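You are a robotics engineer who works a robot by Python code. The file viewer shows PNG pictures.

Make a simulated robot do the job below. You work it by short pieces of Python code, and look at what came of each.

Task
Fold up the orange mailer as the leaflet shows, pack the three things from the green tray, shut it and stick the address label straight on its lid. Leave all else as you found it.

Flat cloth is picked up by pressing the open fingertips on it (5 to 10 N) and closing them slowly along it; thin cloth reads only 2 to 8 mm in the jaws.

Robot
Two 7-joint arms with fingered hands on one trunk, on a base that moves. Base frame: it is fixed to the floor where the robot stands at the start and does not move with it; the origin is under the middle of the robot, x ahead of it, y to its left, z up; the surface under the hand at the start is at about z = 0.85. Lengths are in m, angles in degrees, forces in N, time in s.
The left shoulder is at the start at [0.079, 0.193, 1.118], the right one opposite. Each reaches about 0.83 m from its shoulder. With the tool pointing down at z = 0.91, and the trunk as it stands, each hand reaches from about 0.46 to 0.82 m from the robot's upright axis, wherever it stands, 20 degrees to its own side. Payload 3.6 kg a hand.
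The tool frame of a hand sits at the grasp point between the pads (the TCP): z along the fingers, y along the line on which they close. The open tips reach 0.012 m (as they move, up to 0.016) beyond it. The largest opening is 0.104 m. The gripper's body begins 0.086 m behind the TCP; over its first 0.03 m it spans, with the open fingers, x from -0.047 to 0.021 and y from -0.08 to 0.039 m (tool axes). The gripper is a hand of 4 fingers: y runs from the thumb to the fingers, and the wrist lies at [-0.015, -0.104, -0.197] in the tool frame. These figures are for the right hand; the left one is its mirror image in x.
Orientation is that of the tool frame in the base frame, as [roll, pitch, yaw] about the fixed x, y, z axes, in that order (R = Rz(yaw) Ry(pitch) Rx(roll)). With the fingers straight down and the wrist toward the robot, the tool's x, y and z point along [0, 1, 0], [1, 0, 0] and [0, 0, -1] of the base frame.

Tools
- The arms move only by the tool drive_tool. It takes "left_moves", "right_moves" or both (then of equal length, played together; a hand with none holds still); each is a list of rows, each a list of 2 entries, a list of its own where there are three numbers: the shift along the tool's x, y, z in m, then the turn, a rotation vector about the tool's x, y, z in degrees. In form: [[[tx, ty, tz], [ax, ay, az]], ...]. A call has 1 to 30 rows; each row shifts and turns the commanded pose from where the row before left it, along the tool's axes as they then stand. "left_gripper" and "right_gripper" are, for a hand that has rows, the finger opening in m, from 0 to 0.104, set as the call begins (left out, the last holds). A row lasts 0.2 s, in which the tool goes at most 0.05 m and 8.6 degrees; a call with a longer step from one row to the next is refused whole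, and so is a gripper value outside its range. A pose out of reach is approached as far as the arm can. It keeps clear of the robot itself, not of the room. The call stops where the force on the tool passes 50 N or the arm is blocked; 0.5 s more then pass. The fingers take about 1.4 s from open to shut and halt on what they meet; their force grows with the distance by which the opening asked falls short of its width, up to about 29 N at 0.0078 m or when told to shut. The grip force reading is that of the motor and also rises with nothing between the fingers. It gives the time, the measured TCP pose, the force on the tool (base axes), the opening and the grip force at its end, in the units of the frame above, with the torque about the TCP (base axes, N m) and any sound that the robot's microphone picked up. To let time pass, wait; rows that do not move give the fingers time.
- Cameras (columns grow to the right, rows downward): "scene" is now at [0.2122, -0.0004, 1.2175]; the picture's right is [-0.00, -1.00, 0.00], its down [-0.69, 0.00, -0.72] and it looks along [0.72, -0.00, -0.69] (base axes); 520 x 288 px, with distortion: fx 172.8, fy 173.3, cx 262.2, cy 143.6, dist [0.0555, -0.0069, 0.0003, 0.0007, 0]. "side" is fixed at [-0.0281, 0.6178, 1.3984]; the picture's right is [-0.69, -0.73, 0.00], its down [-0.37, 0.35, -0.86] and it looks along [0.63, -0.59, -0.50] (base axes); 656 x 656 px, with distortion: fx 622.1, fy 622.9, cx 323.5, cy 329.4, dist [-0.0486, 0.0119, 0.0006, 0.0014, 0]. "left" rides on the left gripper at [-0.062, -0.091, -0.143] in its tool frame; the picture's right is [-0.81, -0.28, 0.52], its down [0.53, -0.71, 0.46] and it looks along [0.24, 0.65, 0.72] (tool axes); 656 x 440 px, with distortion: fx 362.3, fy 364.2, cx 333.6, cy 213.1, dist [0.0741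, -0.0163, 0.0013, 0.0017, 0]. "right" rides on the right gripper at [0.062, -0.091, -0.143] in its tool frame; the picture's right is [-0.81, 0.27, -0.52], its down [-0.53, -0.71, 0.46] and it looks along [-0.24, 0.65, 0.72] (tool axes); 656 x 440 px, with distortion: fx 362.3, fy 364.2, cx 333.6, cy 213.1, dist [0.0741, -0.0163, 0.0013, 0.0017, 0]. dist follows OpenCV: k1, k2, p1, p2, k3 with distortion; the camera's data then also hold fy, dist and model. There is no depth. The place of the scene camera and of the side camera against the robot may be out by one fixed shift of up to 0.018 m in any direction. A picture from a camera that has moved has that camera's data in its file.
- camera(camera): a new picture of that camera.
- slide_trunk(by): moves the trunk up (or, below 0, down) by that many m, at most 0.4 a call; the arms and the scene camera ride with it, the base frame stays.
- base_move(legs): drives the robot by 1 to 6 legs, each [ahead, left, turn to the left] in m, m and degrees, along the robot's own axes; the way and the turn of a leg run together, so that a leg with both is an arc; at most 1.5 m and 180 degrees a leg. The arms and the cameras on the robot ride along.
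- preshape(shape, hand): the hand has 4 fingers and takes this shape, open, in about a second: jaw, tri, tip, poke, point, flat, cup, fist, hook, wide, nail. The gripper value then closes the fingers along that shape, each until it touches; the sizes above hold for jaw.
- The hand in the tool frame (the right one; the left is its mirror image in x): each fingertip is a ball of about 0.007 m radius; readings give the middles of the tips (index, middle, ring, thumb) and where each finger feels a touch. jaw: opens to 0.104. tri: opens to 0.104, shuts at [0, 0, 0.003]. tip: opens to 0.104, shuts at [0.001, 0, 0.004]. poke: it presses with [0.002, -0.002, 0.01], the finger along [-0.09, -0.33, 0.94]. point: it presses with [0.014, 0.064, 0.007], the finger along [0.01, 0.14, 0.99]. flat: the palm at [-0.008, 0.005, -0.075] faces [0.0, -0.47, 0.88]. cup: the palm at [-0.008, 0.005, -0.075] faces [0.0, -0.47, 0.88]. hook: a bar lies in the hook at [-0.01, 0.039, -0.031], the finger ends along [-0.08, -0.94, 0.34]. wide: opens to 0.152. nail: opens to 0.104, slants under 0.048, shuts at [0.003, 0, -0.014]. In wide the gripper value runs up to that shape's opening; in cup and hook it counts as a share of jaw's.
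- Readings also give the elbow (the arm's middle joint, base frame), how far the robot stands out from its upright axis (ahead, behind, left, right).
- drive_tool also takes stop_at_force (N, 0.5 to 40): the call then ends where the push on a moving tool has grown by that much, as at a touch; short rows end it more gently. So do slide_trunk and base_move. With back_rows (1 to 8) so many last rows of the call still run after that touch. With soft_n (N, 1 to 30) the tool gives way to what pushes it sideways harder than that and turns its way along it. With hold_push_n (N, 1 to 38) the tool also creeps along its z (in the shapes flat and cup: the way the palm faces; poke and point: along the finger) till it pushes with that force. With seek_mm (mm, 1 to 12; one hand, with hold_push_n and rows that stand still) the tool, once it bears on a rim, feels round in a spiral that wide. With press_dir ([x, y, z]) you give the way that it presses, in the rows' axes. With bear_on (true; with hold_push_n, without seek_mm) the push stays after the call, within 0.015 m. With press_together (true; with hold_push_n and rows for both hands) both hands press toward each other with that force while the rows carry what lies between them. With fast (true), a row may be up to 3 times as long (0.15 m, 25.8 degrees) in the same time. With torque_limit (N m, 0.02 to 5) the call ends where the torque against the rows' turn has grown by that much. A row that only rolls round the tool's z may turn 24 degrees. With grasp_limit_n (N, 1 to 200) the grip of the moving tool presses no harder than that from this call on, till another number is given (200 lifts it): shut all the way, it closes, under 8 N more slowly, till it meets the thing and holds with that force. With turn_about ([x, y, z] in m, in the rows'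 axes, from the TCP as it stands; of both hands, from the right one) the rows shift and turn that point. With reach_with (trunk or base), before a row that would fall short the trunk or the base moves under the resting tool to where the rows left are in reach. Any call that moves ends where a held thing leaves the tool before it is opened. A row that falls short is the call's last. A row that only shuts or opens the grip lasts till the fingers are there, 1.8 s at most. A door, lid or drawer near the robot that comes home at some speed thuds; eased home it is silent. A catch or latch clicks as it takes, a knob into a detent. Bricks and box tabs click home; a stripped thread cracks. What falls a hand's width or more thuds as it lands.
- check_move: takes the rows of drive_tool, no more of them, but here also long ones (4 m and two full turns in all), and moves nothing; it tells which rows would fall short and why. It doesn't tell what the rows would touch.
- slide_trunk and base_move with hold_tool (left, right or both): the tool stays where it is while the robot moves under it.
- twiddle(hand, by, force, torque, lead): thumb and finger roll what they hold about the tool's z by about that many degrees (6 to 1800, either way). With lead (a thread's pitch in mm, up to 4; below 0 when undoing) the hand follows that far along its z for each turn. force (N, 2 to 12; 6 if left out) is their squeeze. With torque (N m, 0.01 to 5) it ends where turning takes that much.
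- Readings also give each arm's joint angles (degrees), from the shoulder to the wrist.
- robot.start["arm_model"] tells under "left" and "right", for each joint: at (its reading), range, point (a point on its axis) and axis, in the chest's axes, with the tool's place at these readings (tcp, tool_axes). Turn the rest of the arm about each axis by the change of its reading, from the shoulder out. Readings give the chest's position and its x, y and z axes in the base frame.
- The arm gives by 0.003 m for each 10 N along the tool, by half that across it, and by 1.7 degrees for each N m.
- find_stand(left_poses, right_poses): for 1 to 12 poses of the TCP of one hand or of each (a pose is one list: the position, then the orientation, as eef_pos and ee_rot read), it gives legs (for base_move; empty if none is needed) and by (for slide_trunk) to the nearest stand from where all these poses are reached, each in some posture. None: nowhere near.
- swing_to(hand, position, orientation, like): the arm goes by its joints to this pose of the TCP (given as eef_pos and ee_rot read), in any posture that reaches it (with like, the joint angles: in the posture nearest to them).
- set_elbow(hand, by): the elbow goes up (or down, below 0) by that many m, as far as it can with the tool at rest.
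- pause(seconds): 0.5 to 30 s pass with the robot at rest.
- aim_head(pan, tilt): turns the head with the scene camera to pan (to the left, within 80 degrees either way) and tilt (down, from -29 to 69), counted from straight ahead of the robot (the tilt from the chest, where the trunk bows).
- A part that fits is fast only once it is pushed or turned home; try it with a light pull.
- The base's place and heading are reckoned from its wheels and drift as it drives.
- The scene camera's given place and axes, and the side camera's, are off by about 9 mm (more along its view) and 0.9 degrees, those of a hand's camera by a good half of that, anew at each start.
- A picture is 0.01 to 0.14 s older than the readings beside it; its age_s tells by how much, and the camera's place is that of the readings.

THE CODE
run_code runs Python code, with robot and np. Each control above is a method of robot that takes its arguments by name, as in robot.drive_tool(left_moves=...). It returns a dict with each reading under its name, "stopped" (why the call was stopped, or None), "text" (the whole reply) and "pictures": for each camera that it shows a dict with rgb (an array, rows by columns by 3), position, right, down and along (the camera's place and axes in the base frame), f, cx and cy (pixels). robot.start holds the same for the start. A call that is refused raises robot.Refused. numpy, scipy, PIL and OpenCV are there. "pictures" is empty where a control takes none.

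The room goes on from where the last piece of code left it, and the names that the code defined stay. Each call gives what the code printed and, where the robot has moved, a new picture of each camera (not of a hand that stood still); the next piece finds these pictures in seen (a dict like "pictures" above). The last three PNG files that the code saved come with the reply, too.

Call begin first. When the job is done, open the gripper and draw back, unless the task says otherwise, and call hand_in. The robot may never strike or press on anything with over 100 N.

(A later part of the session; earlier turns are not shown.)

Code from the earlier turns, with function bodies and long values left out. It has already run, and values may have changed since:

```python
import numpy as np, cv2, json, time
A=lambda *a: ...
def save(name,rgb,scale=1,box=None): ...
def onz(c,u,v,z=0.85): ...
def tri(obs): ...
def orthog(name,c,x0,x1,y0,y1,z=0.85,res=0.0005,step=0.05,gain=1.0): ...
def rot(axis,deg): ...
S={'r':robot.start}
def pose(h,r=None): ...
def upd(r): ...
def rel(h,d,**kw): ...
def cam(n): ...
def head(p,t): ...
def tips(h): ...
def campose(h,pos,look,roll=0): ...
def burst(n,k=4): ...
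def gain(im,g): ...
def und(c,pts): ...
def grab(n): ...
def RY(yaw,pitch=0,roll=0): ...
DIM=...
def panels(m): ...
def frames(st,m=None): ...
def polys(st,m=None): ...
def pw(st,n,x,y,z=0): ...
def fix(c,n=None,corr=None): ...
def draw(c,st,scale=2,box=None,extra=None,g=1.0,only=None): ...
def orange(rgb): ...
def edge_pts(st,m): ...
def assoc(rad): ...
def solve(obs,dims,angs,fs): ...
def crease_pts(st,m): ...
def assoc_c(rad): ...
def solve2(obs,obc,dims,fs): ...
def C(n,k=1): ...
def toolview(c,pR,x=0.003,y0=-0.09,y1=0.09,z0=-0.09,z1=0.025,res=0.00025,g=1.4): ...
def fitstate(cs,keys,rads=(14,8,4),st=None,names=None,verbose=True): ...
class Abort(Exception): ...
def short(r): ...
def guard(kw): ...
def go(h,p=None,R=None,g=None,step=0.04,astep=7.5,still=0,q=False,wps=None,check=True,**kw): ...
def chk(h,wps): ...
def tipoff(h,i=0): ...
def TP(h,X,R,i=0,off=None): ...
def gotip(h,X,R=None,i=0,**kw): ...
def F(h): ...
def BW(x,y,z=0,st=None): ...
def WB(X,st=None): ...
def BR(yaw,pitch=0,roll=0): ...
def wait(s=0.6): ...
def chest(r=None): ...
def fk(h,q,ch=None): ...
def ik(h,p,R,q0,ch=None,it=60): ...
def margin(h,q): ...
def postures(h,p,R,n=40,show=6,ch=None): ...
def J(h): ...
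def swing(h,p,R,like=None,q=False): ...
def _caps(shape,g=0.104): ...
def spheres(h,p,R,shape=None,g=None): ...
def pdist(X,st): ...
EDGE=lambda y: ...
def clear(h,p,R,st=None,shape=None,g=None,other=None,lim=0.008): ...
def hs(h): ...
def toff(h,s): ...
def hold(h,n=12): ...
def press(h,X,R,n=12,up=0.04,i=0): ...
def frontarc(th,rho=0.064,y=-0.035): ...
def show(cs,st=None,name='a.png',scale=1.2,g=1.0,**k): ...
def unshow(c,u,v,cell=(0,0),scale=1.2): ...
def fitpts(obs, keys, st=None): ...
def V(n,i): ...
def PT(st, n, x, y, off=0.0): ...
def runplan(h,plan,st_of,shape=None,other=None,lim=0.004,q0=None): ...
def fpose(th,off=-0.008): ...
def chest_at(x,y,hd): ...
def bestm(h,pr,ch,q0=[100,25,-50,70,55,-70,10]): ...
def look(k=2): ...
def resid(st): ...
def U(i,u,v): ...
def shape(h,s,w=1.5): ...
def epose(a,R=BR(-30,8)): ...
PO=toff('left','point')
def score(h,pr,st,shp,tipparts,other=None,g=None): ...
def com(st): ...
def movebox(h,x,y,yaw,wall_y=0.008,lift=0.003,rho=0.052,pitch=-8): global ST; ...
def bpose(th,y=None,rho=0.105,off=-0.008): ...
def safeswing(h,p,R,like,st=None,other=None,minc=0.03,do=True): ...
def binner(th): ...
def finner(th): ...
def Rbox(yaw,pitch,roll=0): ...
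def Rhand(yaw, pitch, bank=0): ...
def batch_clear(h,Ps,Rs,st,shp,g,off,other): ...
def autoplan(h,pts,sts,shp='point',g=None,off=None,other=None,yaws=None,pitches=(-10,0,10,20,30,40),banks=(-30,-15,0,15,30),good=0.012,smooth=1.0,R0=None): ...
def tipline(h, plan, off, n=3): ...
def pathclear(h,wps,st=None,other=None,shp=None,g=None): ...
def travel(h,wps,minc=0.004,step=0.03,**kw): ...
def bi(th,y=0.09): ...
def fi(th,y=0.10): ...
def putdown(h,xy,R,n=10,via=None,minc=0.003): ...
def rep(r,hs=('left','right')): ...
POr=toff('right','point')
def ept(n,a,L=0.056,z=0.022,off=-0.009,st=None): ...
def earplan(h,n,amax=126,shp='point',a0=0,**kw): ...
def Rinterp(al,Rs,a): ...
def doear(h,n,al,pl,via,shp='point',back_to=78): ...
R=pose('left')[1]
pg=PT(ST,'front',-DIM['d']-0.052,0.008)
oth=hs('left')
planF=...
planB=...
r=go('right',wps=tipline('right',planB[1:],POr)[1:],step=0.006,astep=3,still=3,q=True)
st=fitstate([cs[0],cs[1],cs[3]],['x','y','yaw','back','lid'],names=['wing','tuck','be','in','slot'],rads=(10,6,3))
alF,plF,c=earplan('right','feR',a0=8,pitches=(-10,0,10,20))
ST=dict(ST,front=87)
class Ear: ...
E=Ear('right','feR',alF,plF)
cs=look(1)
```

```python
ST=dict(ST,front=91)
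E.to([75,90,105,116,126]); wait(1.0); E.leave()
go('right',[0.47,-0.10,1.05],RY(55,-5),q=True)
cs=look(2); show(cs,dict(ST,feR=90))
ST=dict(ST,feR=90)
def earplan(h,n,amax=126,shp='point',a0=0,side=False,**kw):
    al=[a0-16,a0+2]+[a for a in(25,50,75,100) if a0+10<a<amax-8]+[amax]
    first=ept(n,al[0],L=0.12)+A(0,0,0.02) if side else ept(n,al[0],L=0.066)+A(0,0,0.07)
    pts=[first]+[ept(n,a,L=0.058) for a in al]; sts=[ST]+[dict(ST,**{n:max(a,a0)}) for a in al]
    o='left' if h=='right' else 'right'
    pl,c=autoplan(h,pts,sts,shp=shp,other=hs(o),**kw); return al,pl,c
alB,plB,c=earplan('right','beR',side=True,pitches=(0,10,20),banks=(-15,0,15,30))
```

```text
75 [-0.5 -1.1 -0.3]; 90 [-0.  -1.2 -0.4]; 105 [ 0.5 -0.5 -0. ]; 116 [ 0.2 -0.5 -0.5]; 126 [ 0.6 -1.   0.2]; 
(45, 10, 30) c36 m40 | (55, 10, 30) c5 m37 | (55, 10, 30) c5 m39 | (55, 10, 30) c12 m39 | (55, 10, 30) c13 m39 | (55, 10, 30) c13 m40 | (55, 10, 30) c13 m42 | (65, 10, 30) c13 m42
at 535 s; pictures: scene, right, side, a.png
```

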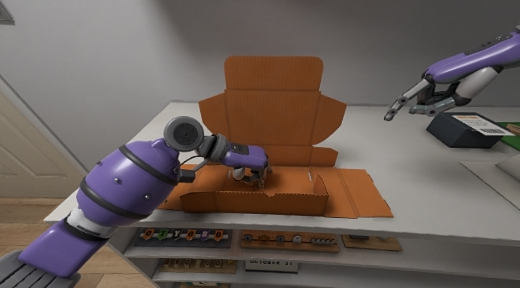

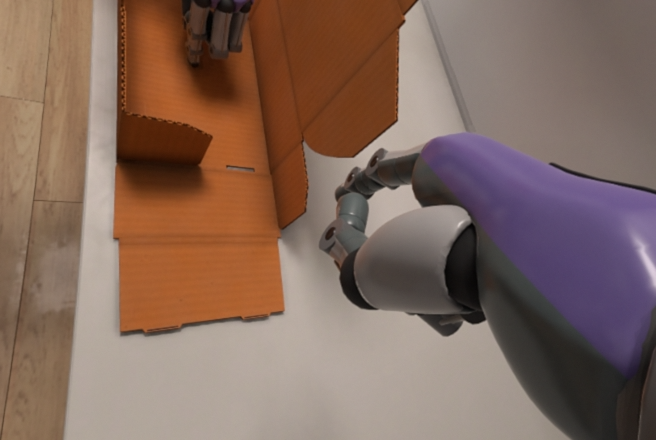

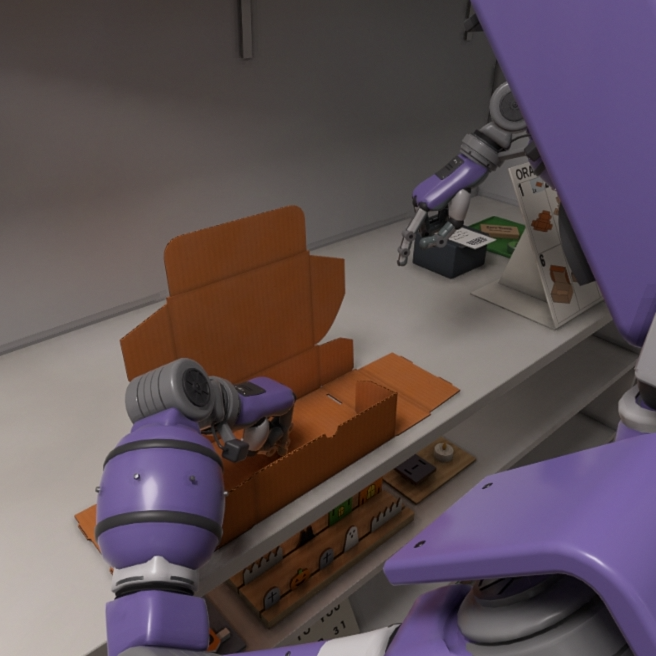

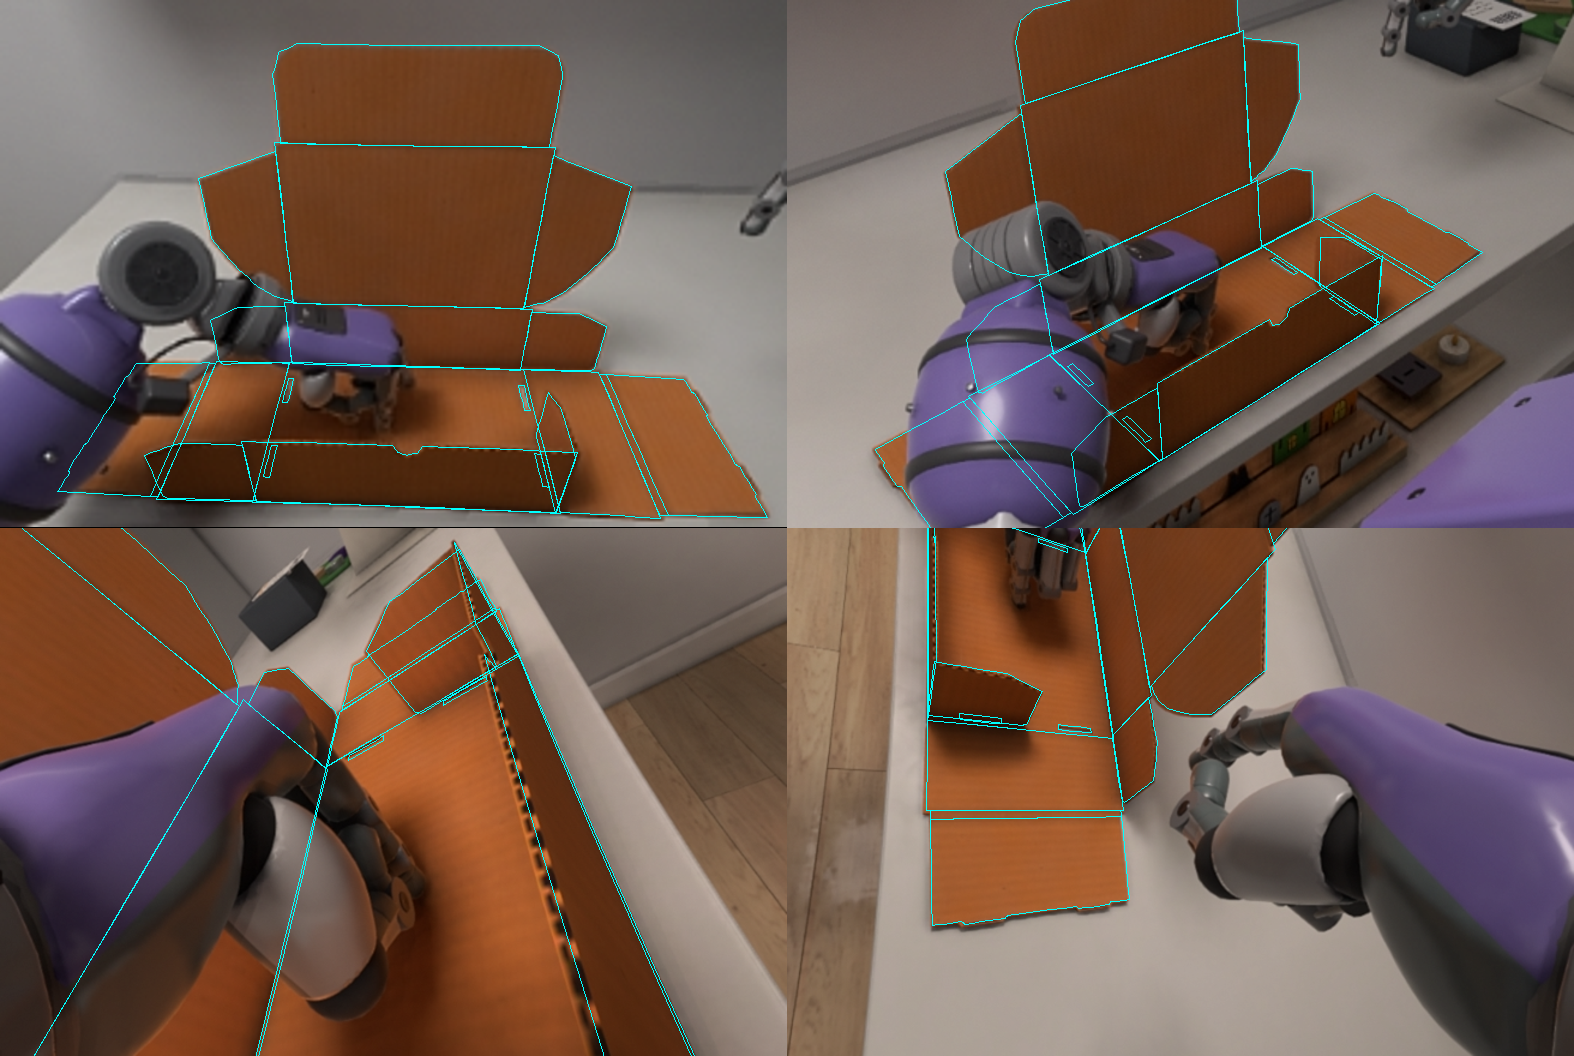

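```python
E=Ear('right','beR',alB,plB); 
print(pathclear('right',[plB[0],E.P(alB[0])],other=hs('left')))
travel('right',[plB[0],E.P(alB[0])],minc=-0.002)
E.to([5,20,35,50])
cs=look(1); show(cs,dict(ST,beR=50))
```

```text
0.0032795952614335534
5 [0.2 0.2 0.1]; 20 [ 0.8 -0.6 -0.3]; 35 [ 1.6 -0.9 -0.1]; 50 [ 2.  -0.8 -0.4];
at 544 s; pictures: scene, right, side, a.png
```

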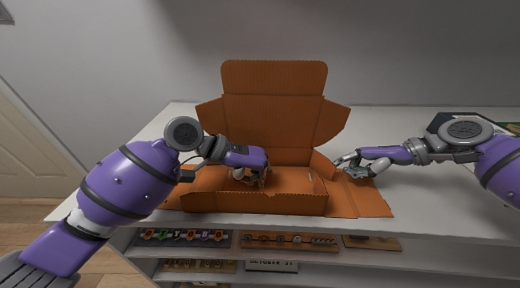

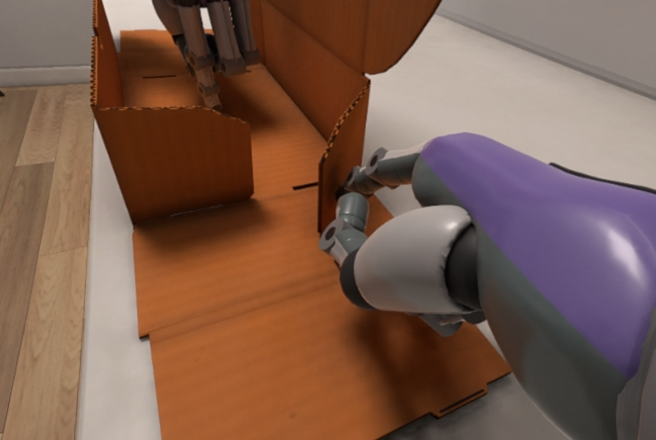

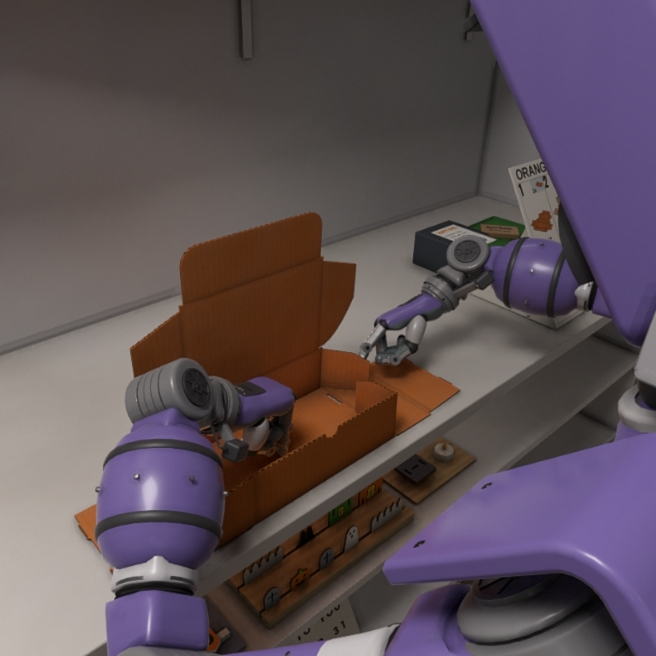

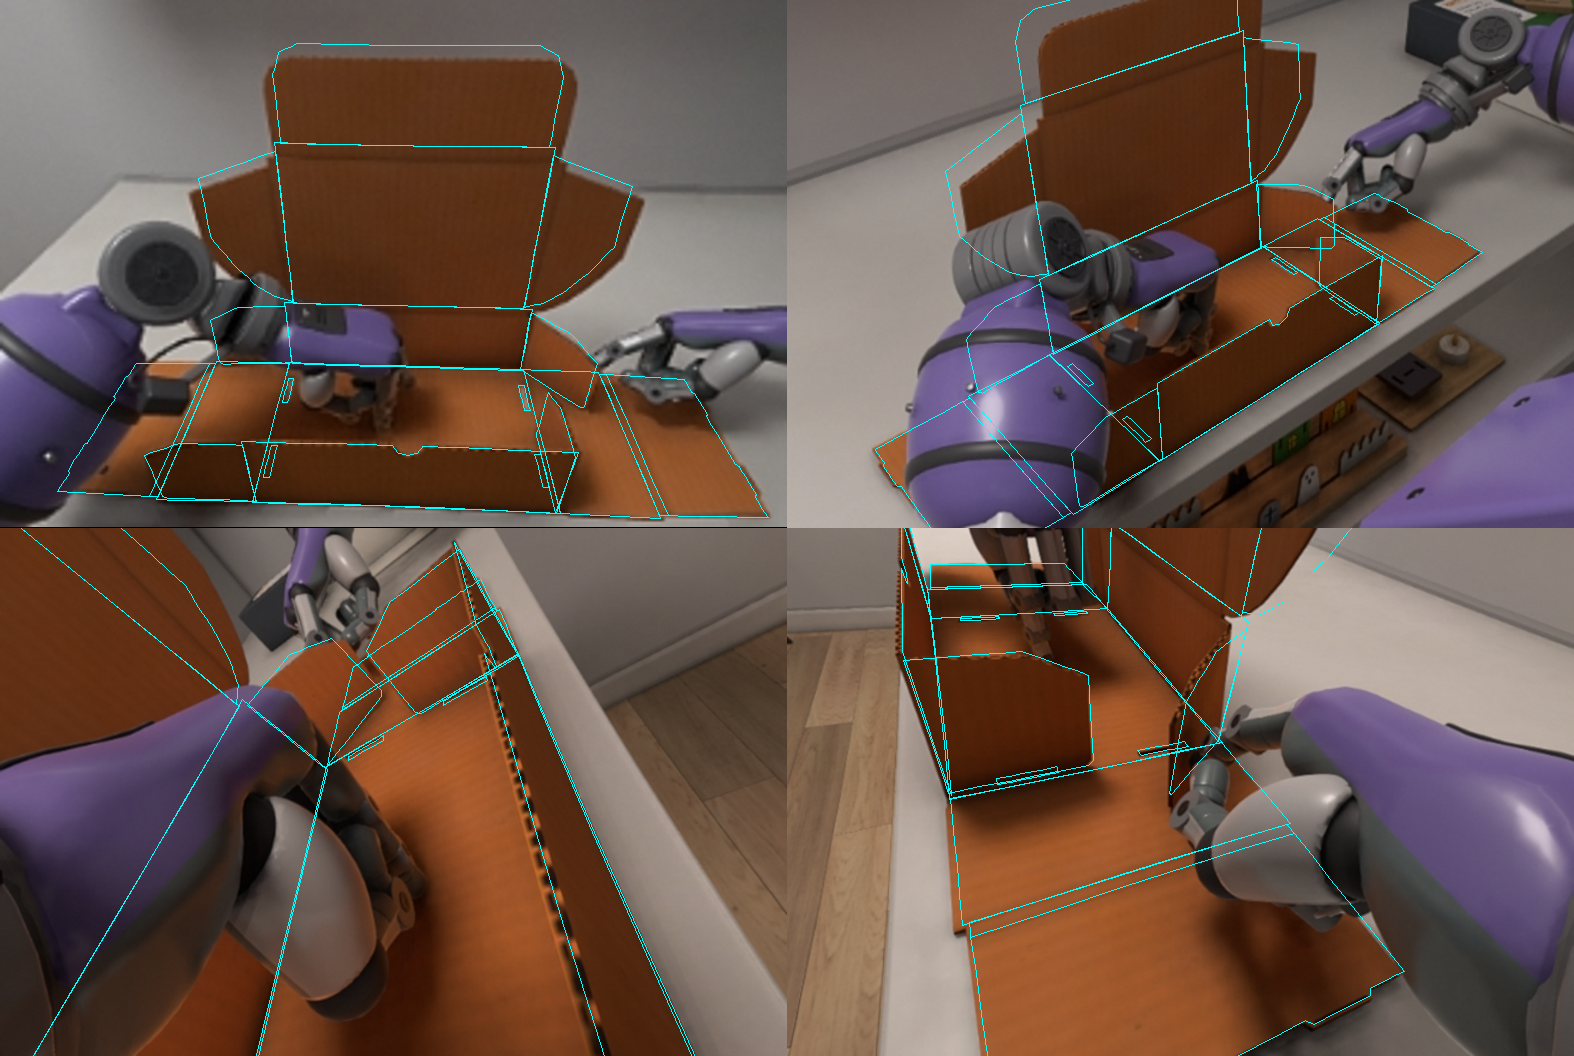

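```python
import time
ST=dict(ST,back=91)
print(ST)
E.to([65,80,95,110,126])
wait(1)
print(F('right'),F('left'))
```

```text
{'x': 0.46595467821000713, 'y': 0.1977019513993902, 'z': 0.8515, 'yaw': -1.6106237199498423, 'front': 91, 'back': 91, 'lid': 0.6159221213514149, 'tuck': 0.0, 'feL': 0, 'feR': 90, 'beL': 5, 'beR': 0.0, 'sideL': 0.0, 'sideR': 0.0, 'inL': 0.0, 'inR': 0.0, 'wingL': 0.0, 'wingR': 0.0}
65 [ 0.8 -1.1  0.2]; 80 [ 0.5 -0.8 -0.3]; 95 [-0.2 -0.4 -0. ]; 110 [ 0.  -0.5 -0.2]; 126 [-0.6 -0.9 -0.4]; 
[-0.1 -0.8 -0.3] [-2.7  8.4 30.3]
at 553 s; pictures: scene, right, side
```

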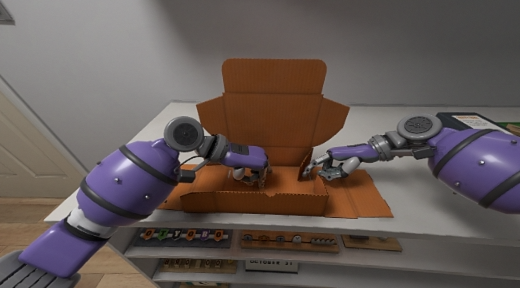

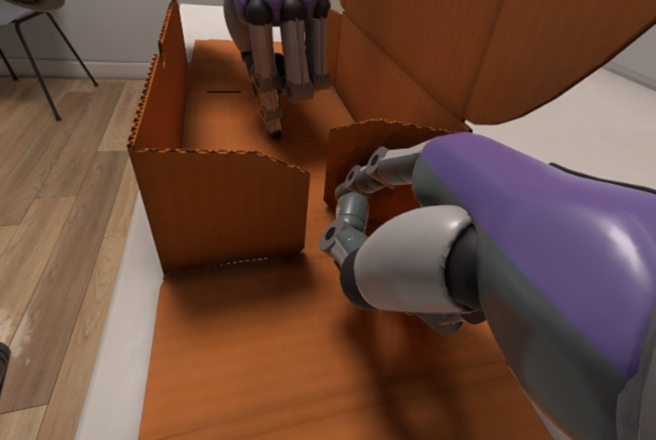

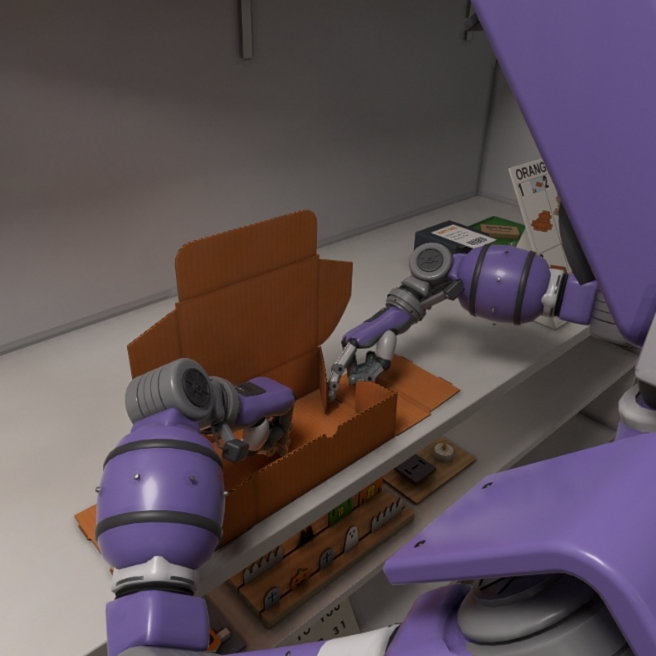

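```python
E.leave()
cs=look(1)
ST=dict(ST,beR=90)
show(cs,ST,name='a.png')
import inspect,glob
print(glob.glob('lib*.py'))
print(pose('right'),J('right'))
```

```text
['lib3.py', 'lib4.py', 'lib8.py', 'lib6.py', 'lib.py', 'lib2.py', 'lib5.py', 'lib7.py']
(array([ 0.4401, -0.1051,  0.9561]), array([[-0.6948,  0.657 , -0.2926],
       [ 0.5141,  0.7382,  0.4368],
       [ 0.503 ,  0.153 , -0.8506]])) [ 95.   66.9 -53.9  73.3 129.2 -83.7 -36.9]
at 558 s; pictures: scene, right, side, a.png
```

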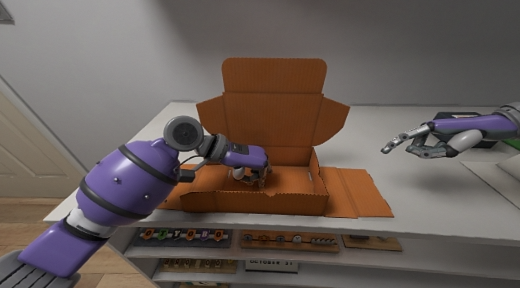

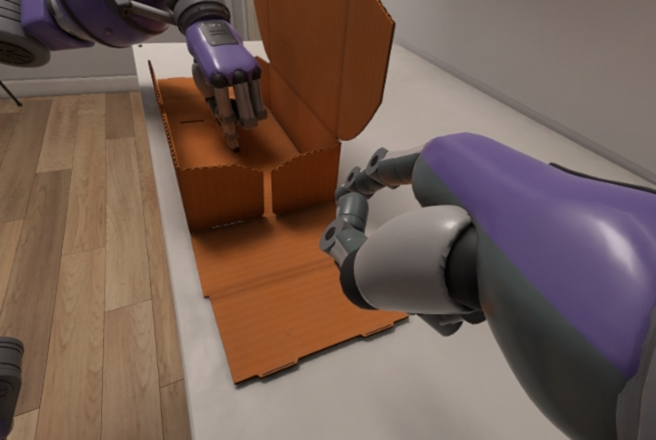

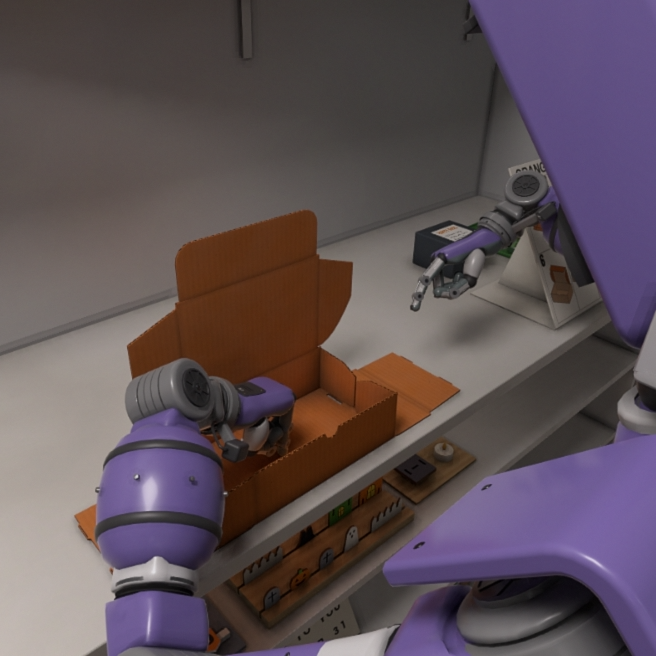

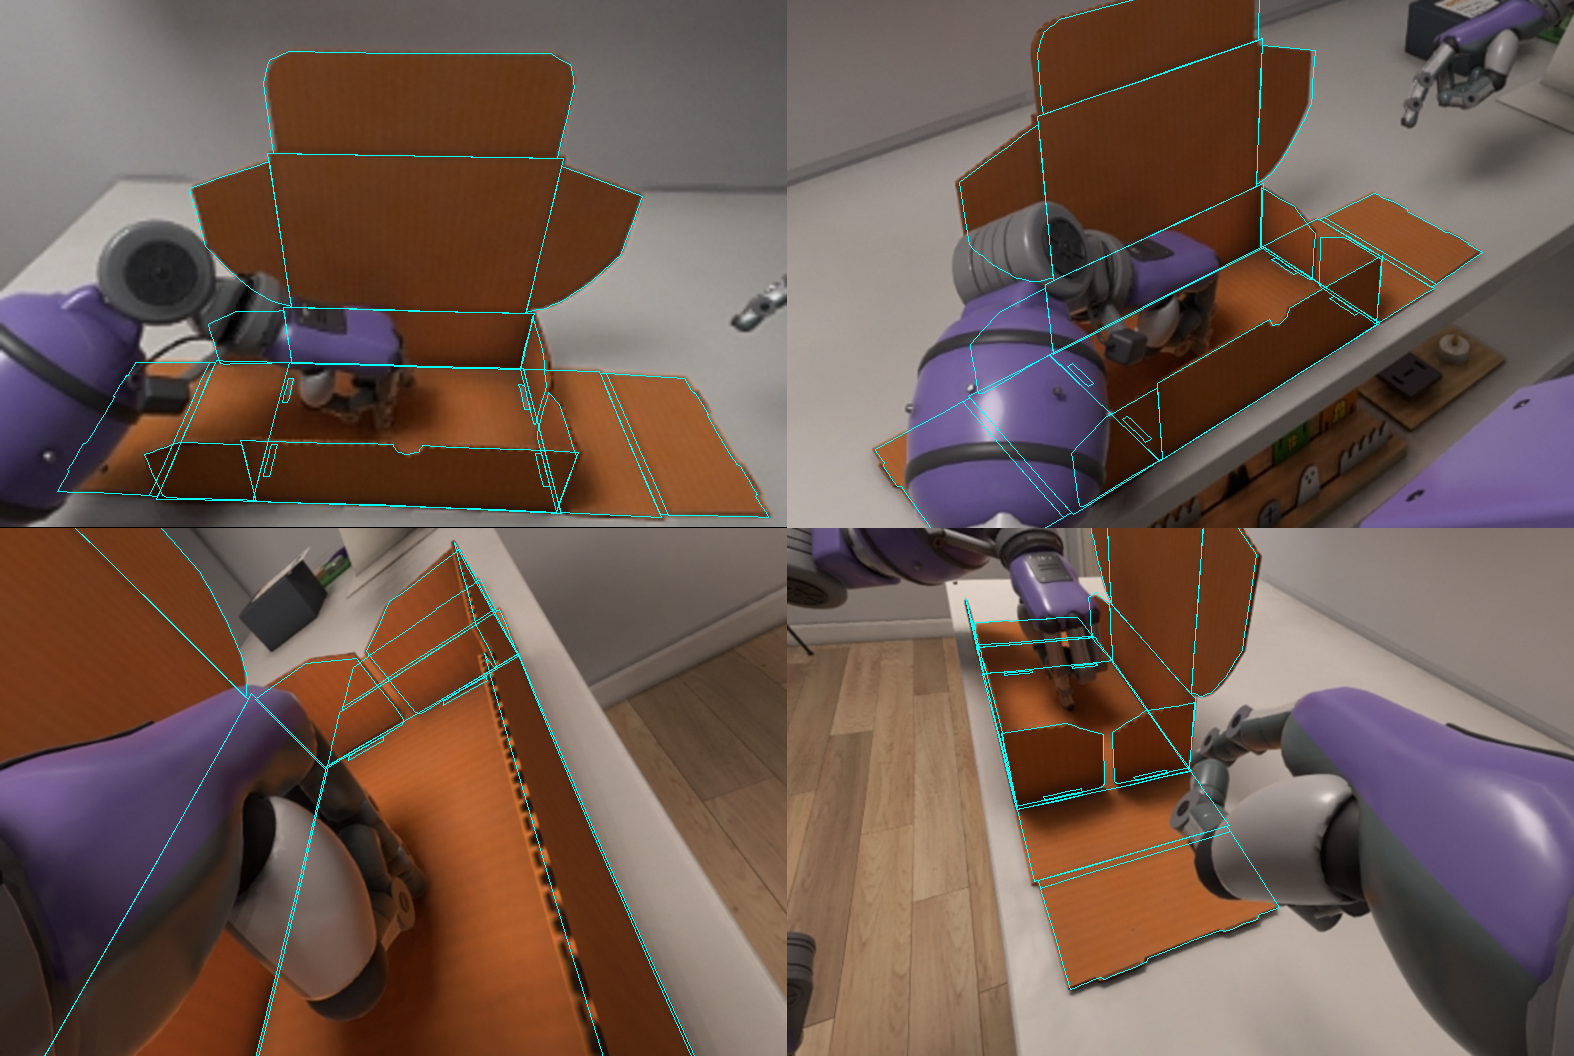

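```python
import inspect
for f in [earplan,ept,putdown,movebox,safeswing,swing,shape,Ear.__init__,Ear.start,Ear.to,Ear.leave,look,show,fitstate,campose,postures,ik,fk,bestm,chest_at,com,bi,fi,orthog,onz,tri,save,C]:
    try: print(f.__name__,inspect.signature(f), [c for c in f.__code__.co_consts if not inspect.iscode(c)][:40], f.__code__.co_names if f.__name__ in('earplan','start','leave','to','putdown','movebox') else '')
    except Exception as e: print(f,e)
print(alB)
print(DIM)
```

```text
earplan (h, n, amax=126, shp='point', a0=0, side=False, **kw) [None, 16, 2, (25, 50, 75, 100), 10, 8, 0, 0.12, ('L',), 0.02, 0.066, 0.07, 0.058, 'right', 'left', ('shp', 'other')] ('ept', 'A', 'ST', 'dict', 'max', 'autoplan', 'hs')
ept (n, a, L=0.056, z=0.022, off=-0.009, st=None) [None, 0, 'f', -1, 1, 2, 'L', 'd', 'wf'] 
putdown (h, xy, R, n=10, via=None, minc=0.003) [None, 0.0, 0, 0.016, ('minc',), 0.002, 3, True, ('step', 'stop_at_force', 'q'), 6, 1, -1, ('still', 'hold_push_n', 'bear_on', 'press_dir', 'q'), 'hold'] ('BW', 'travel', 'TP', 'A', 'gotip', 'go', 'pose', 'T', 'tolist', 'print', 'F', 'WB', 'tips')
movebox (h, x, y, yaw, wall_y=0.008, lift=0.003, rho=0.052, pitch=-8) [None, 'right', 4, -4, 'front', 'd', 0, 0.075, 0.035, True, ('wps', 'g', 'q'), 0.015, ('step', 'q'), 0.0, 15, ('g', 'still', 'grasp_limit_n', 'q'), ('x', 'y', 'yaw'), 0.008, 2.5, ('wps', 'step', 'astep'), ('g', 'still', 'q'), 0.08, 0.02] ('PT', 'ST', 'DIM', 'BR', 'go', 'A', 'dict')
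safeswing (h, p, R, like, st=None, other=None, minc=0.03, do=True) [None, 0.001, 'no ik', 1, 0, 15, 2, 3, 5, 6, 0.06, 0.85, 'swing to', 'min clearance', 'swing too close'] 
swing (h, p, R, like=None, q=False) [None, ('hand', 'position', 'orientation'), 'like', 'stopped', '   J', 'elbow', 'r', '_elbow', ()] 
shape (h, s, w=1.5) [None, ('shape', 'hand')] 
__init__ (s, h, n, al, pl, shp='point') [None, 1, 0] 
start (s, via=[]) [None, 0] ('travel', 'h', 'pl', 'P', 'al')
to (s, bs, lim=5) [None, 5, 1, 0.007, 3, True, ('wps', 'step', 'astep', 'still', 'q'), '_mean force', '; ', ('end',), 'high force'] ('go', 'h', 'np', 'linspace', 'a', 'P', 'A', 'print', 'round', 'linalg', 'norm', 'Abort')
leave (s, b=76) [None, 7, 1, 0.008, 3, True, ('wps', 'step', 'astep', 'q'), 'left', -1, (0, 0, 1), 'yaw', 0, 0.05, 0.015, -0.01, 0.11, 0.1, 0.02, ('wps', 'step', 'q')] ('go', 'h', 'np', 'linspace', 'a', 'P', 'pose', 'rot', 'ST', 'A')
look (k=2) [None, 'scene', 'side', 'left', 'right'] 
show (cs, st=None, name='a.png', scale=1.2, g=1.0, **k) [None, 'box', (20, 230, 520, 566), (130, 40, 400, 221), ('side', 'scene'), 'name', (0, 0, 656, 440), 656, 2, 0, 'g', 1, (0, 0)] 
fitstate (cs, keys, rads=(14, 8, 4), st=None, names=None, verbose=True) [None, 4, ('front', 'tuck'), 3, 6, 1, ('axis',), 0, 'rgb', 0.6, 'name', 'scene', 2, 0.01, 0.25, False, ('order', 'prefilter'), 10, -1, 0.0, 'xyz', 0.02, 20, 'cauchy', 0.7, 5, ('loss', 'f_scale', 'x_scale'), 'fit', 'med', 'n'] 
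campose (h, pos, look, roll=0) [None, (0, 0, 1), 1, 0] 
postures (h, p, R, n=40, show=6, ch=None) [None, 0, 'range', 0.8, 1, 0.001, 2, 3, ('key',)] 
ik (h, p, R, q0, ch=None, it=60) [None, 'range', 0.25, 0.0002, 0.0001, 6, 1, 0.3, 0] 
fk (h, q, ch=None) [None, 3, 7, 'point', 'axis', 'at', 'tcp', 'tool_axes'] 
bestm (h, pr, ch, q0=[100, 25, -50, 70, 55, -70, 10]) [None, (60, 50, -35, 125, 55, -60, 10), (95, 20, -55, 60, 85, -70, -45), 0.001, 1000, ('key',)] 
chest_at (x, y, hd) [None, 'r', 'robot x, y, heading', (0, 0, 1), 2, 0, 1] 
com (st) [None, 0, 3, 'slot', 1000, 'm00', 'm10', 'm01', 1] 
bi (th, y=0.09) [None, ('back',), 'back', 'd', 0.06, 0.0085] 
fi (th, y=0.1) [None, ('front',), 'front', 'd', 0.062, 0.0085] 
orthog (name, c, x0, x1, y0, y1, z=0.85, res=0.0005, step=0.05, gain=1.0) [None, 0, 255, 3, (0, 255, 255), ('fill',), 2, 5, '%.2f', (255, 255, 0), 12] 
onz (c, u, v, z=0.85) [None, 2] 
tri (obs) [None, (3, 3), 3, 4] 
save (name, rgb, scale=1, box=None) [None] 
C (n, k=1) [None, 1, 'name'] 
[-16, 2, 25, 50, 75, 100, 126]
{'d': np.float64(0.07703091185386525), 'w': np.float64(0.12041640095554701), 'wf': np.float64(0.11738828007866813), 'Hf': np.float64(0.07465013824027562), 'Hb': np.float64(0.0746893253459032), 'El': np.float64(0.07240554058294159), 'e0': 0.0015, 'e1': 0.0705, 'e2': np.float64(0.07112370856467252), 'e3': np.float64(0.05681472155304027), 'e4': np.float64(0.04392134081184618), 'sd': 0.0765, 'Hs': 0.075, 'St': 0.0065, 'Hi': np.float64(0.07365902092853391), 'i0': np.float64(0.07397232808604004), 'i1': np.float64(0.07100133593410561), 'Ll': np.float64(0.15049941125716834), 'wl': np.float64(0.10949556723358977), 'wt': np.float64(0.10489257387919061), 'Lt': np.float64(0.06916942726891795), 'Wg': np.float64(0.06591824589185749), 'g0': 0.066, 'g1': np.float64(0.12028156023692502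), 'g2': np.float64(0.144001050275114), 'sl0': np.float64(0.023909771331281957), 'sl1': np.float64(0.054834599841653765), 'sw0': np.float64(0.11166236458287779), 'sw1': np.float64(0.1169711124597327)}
at 558 s; pictures: none, as the robot has not moved
```

```python
rel('left',(0,0,0.02),step=0.01,q=True)
R=pose('left')[1]
travel('left',[TP('left',BW(-0.005,0.06,0.09),R),TP('left',BW(-0.01,0.28,0.17),R)])
shape('right','poke')
print(S['r']['right_fingertips'])
shape('left','point')
for yp in [(80,14),(80,5),(70,5),(90,5),(80,-5)]:
    Rr=Rhand(*yp); pr=TP('right',BW(-0.005,-0.02,0.007),Rr,off=toff('right','poke'))
    q,e=ik('right',*pr,J('right'))
    print(yp,clear('right',*pr,ST,'poke',lim=0.015),margin('right',q),e)
```

```text
[[0.0033, 0.0001, 0.0029], [-0.0093, -0.0036, -0.0469], [-0.0248, -0.0065, -0.0544], [0.0064, -0.0035, -0.0411]]
(80, 14) ['floor/index 12', 'floor/itip -0', 'table/index 13', 'table/itip 1'] 45.79240320228128 0.000109852854923587
(80, 5) ['floor/index 11', 'floor/itip -0', 'table/index 12', 'table/itip 1'] 46.66696540078745 1.870074080846889e-06
(70, 5) ['floor/index 11', 'floor/itip -0', 'table/index 12', 'table/itip 1'] 40.995052867895495 3.5223612506344436e-05
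(90, 5) ['floor/index 11', 'floor/itip -0', 'table/index 12', 'table/itip 1'] 49.314136149098985 9.306125952871466e-05
(80, -5) ['floor/index 10', 'floor/itip -0', 'table/index 11', 'table/itip 1'] 47.020931386531615 6.982617549352889e-06
at 568 s; pictures: scene, right, left, side
```

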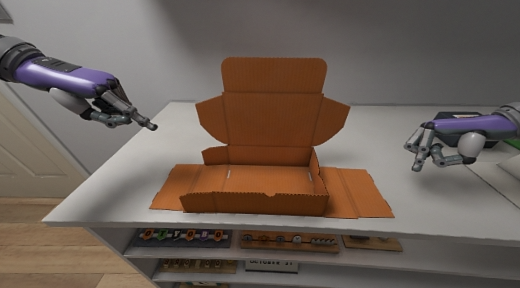

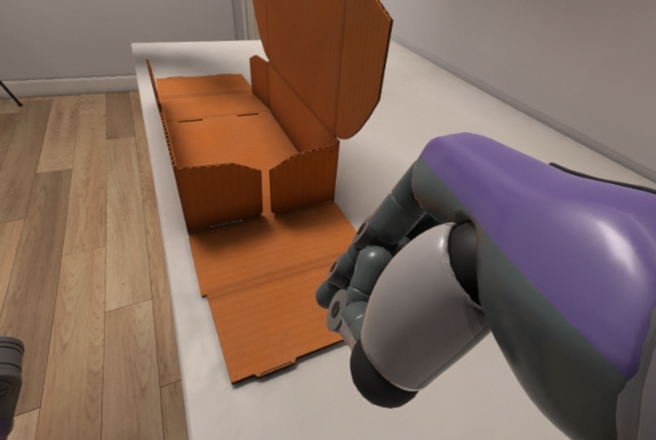

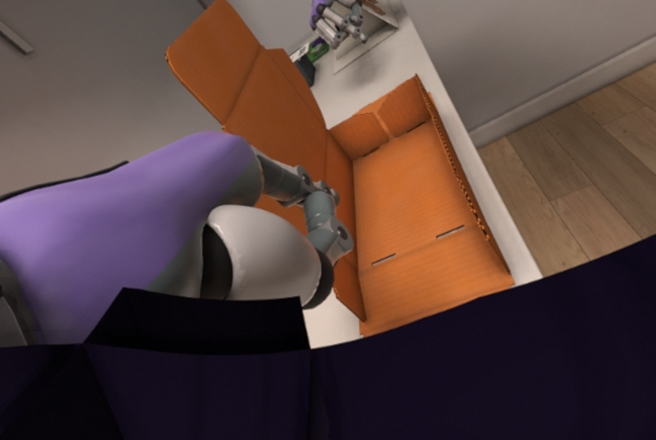

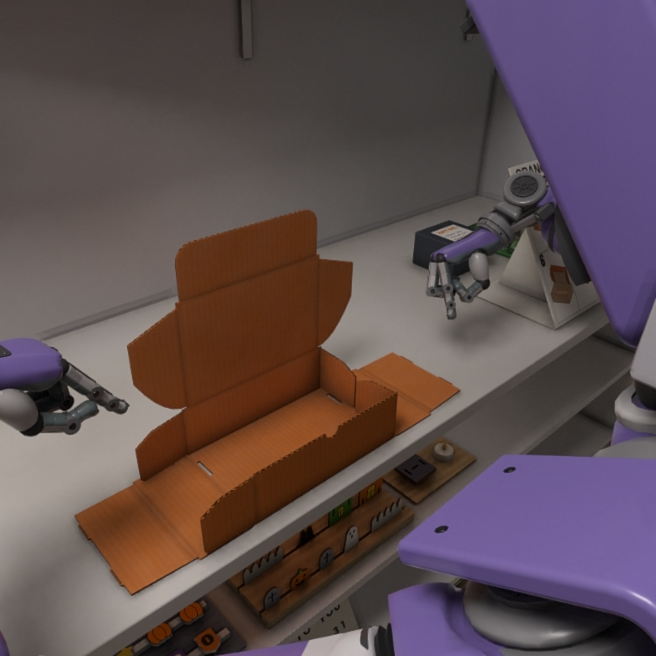

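```python
cs=look(1)
st=fitstate(cs,['x','y','yaw','front','back','lid','feL','beL'],st=ST,names=['wing','tuck','be','fe','in','slot'],rads=(6,4,3))
show(cs,st,name='a.png')
if np.hypot(st['x']-ST['x'],st['y']-ST['y'])<0.006: ST=st
putdown('right',(-0.005,-0.015),Rhand(80,10),30,via=[(-0.005,-0.2,0.13),(-0.005,-0.03,0.10)])
alF,plF=earplan('left','feL',yaws=[-y for y in range(-15,126,10)],banks=(-30,-15,0,15,30))[:2]
print(alF)
```

```text
fit {'x': 0.4666, 'y': 0.1984, 'yaw': -1.8, 'front': 92.6, 'back': 89.9, 'lid': 0.5, 'feL': -2.4, 'beL': 6.1} med 0.49 n 285
t 573.4 STOP: stopped in row 6 (right hand): the force on the tool changed by as much as was asked; the commanded 
  right [0.4632, 0.1814, 0.8641] [170.1, 0.3, 168.0] F [0.3, -0.2, 1.1] w 0.0001 g 0.1 [[0.0049, 0.0034, 0.0112], None, None, None]
hold right [-0.8  0.8 32.1] [-0.006  -0.0148  0.0092]
(-75, 20, 15) c42 m25 | (-75, 20, 15) c25 m28 | (-75, 20, 15) c11 m32 | (-75, 20, 15) c13 m36 | (-75, 20, 15) c13 m40 | (-75, 20, 15) c13 m41 | (-75, 20, 15) c13 m40 | (-75, 20, 15) c12 m36
[-16, 2, 25, 50, 75, 100, 126]
at 575 s; pictures: scene, right, side, a.png
```

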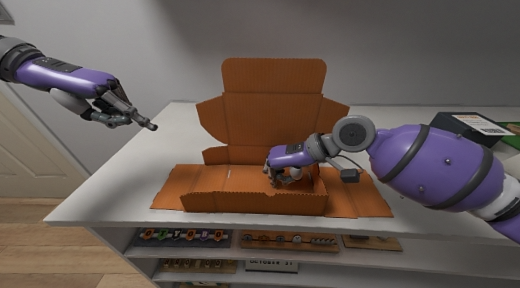

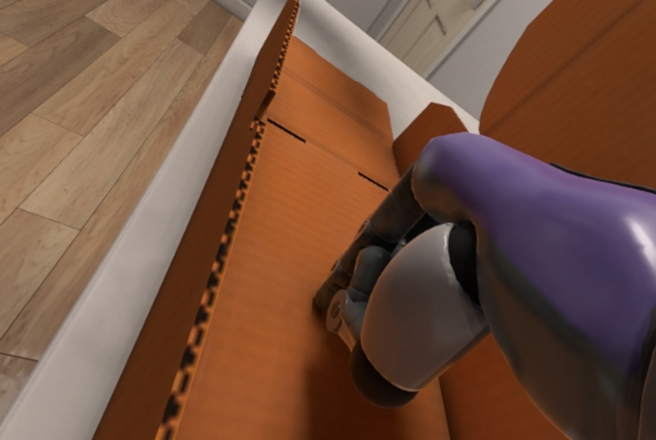

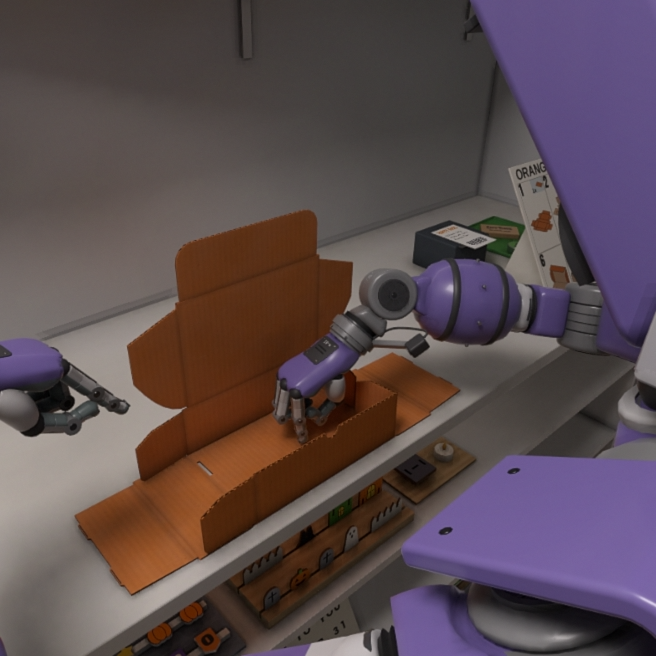

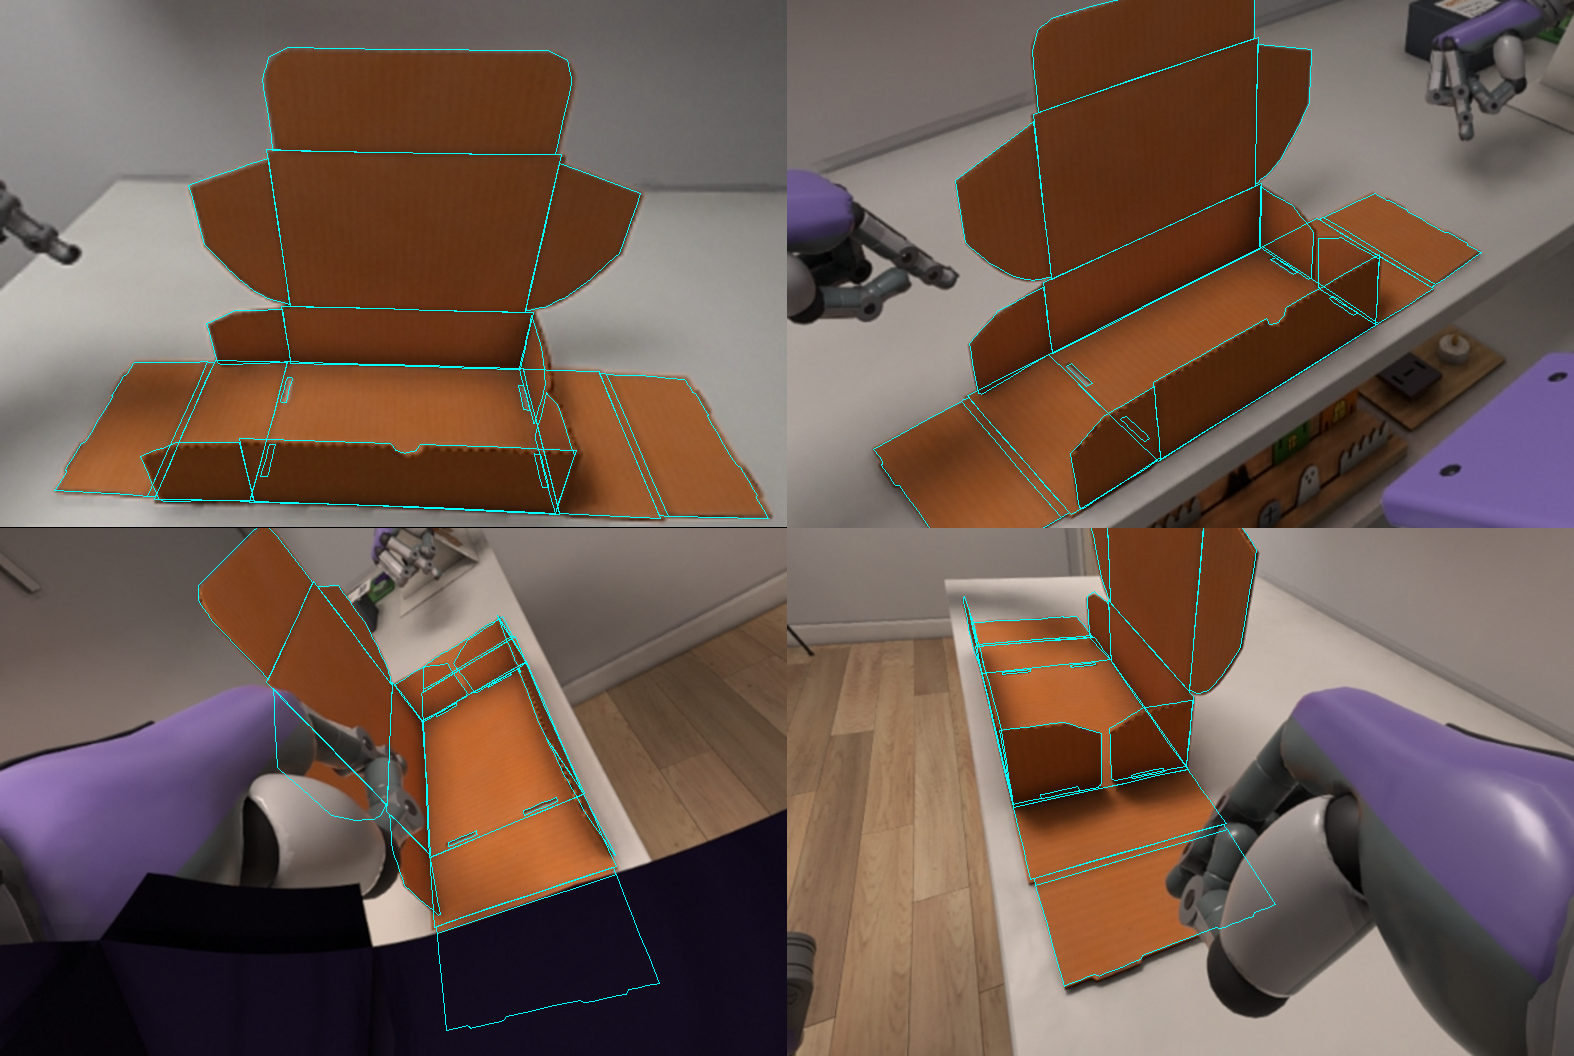

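```python
print(WB(plF[0][0]+plF[0][1]@PO), WB(plF[1][0]+plF[1][1]@PO))
E=Ear('left','feL',alF,plF)
E.start()
E.to([-5,5,20,35,50])
```

```text
[-0.1029  0.1784  0.0924] [-0.1006  0.1707  0.0223]
-5 [-0.   0.1 -0.3]; 5 [-0.3  0.1 -0.1]; 20 [-0.9  0.1  0.2]; 35 [-0.7  0.7 -0.3]; 50 [-0.8  0.3 -0.1];
at 587 s; pictures: scene, left, side
```

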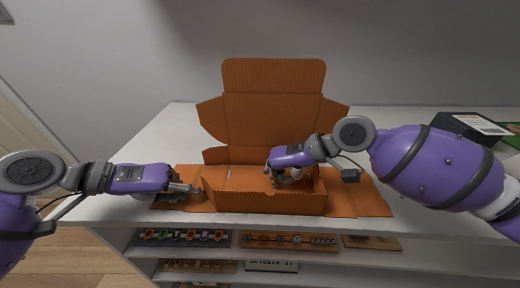

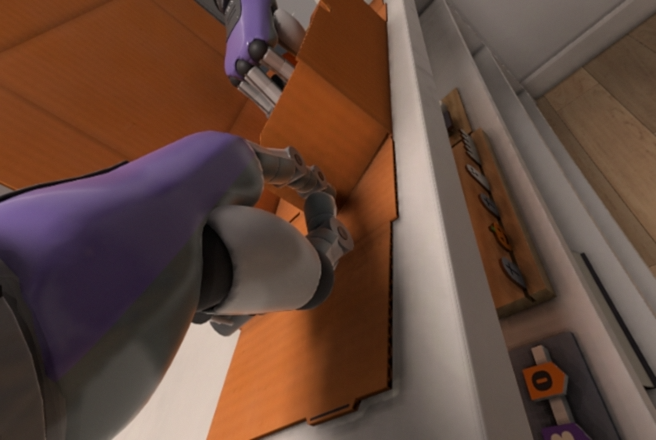

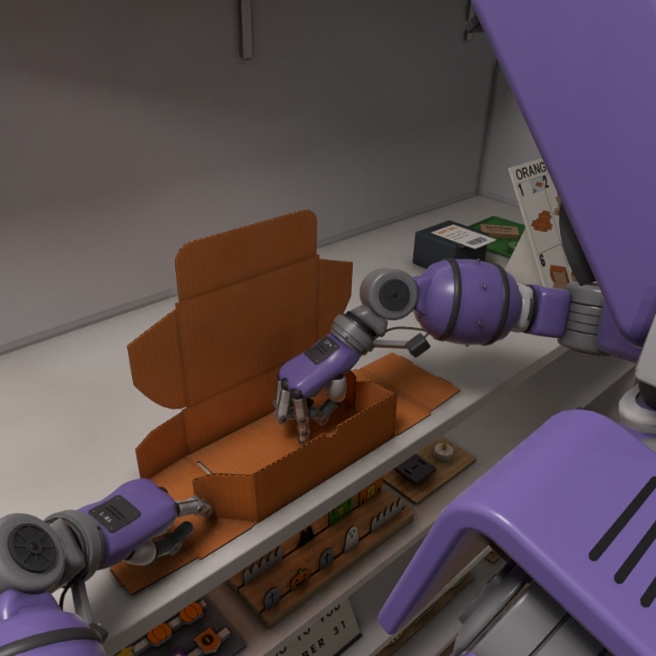

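```python
E.to([65,80,95,110,126]); wait(1); E.leave()
ST=dict(ST,feL=90)
cs=look(1); show(cs,ST,name='a.png')
alB,plB=earplan('left','beL',a0=ST['beL'],side=True,banks=(-30,-15,0,15))[:2]
print(alB,[WB(p+R@PO).round(3) for p,R in plB[:3]])
```

```text
65 [-0.6  0.8 -0.2]; 80 [-0.2  0.6 -0.5]; 95 [0.3 0.6 0.1]; 110 [-0.   0.6 -0.1]; 126 [ 0.2  1.  -0.3]; 
(-45, 10, -30) c40 m27 | (-55, 10, -30) c9 m24 | (-55, 10, -30) c9 m25 | (-55, 10, -30) c12 m26 | (-55, 10, -30) c13 m28 | (-55, 10, -30) c13 m31 | (-55, 10, -30) c13 m33 | (-65, 10, -30) c10 m25
[-9.885356525245761, 8.114643474754239, 25, 50, 75, 100, 126] [array([0.107, 0.234, 0.041]), array([0.096, 0.173, 0.021]), array([0.078, 0.176, 0.021])]
at 601 s; pictures: scene, left, side, a.png
```

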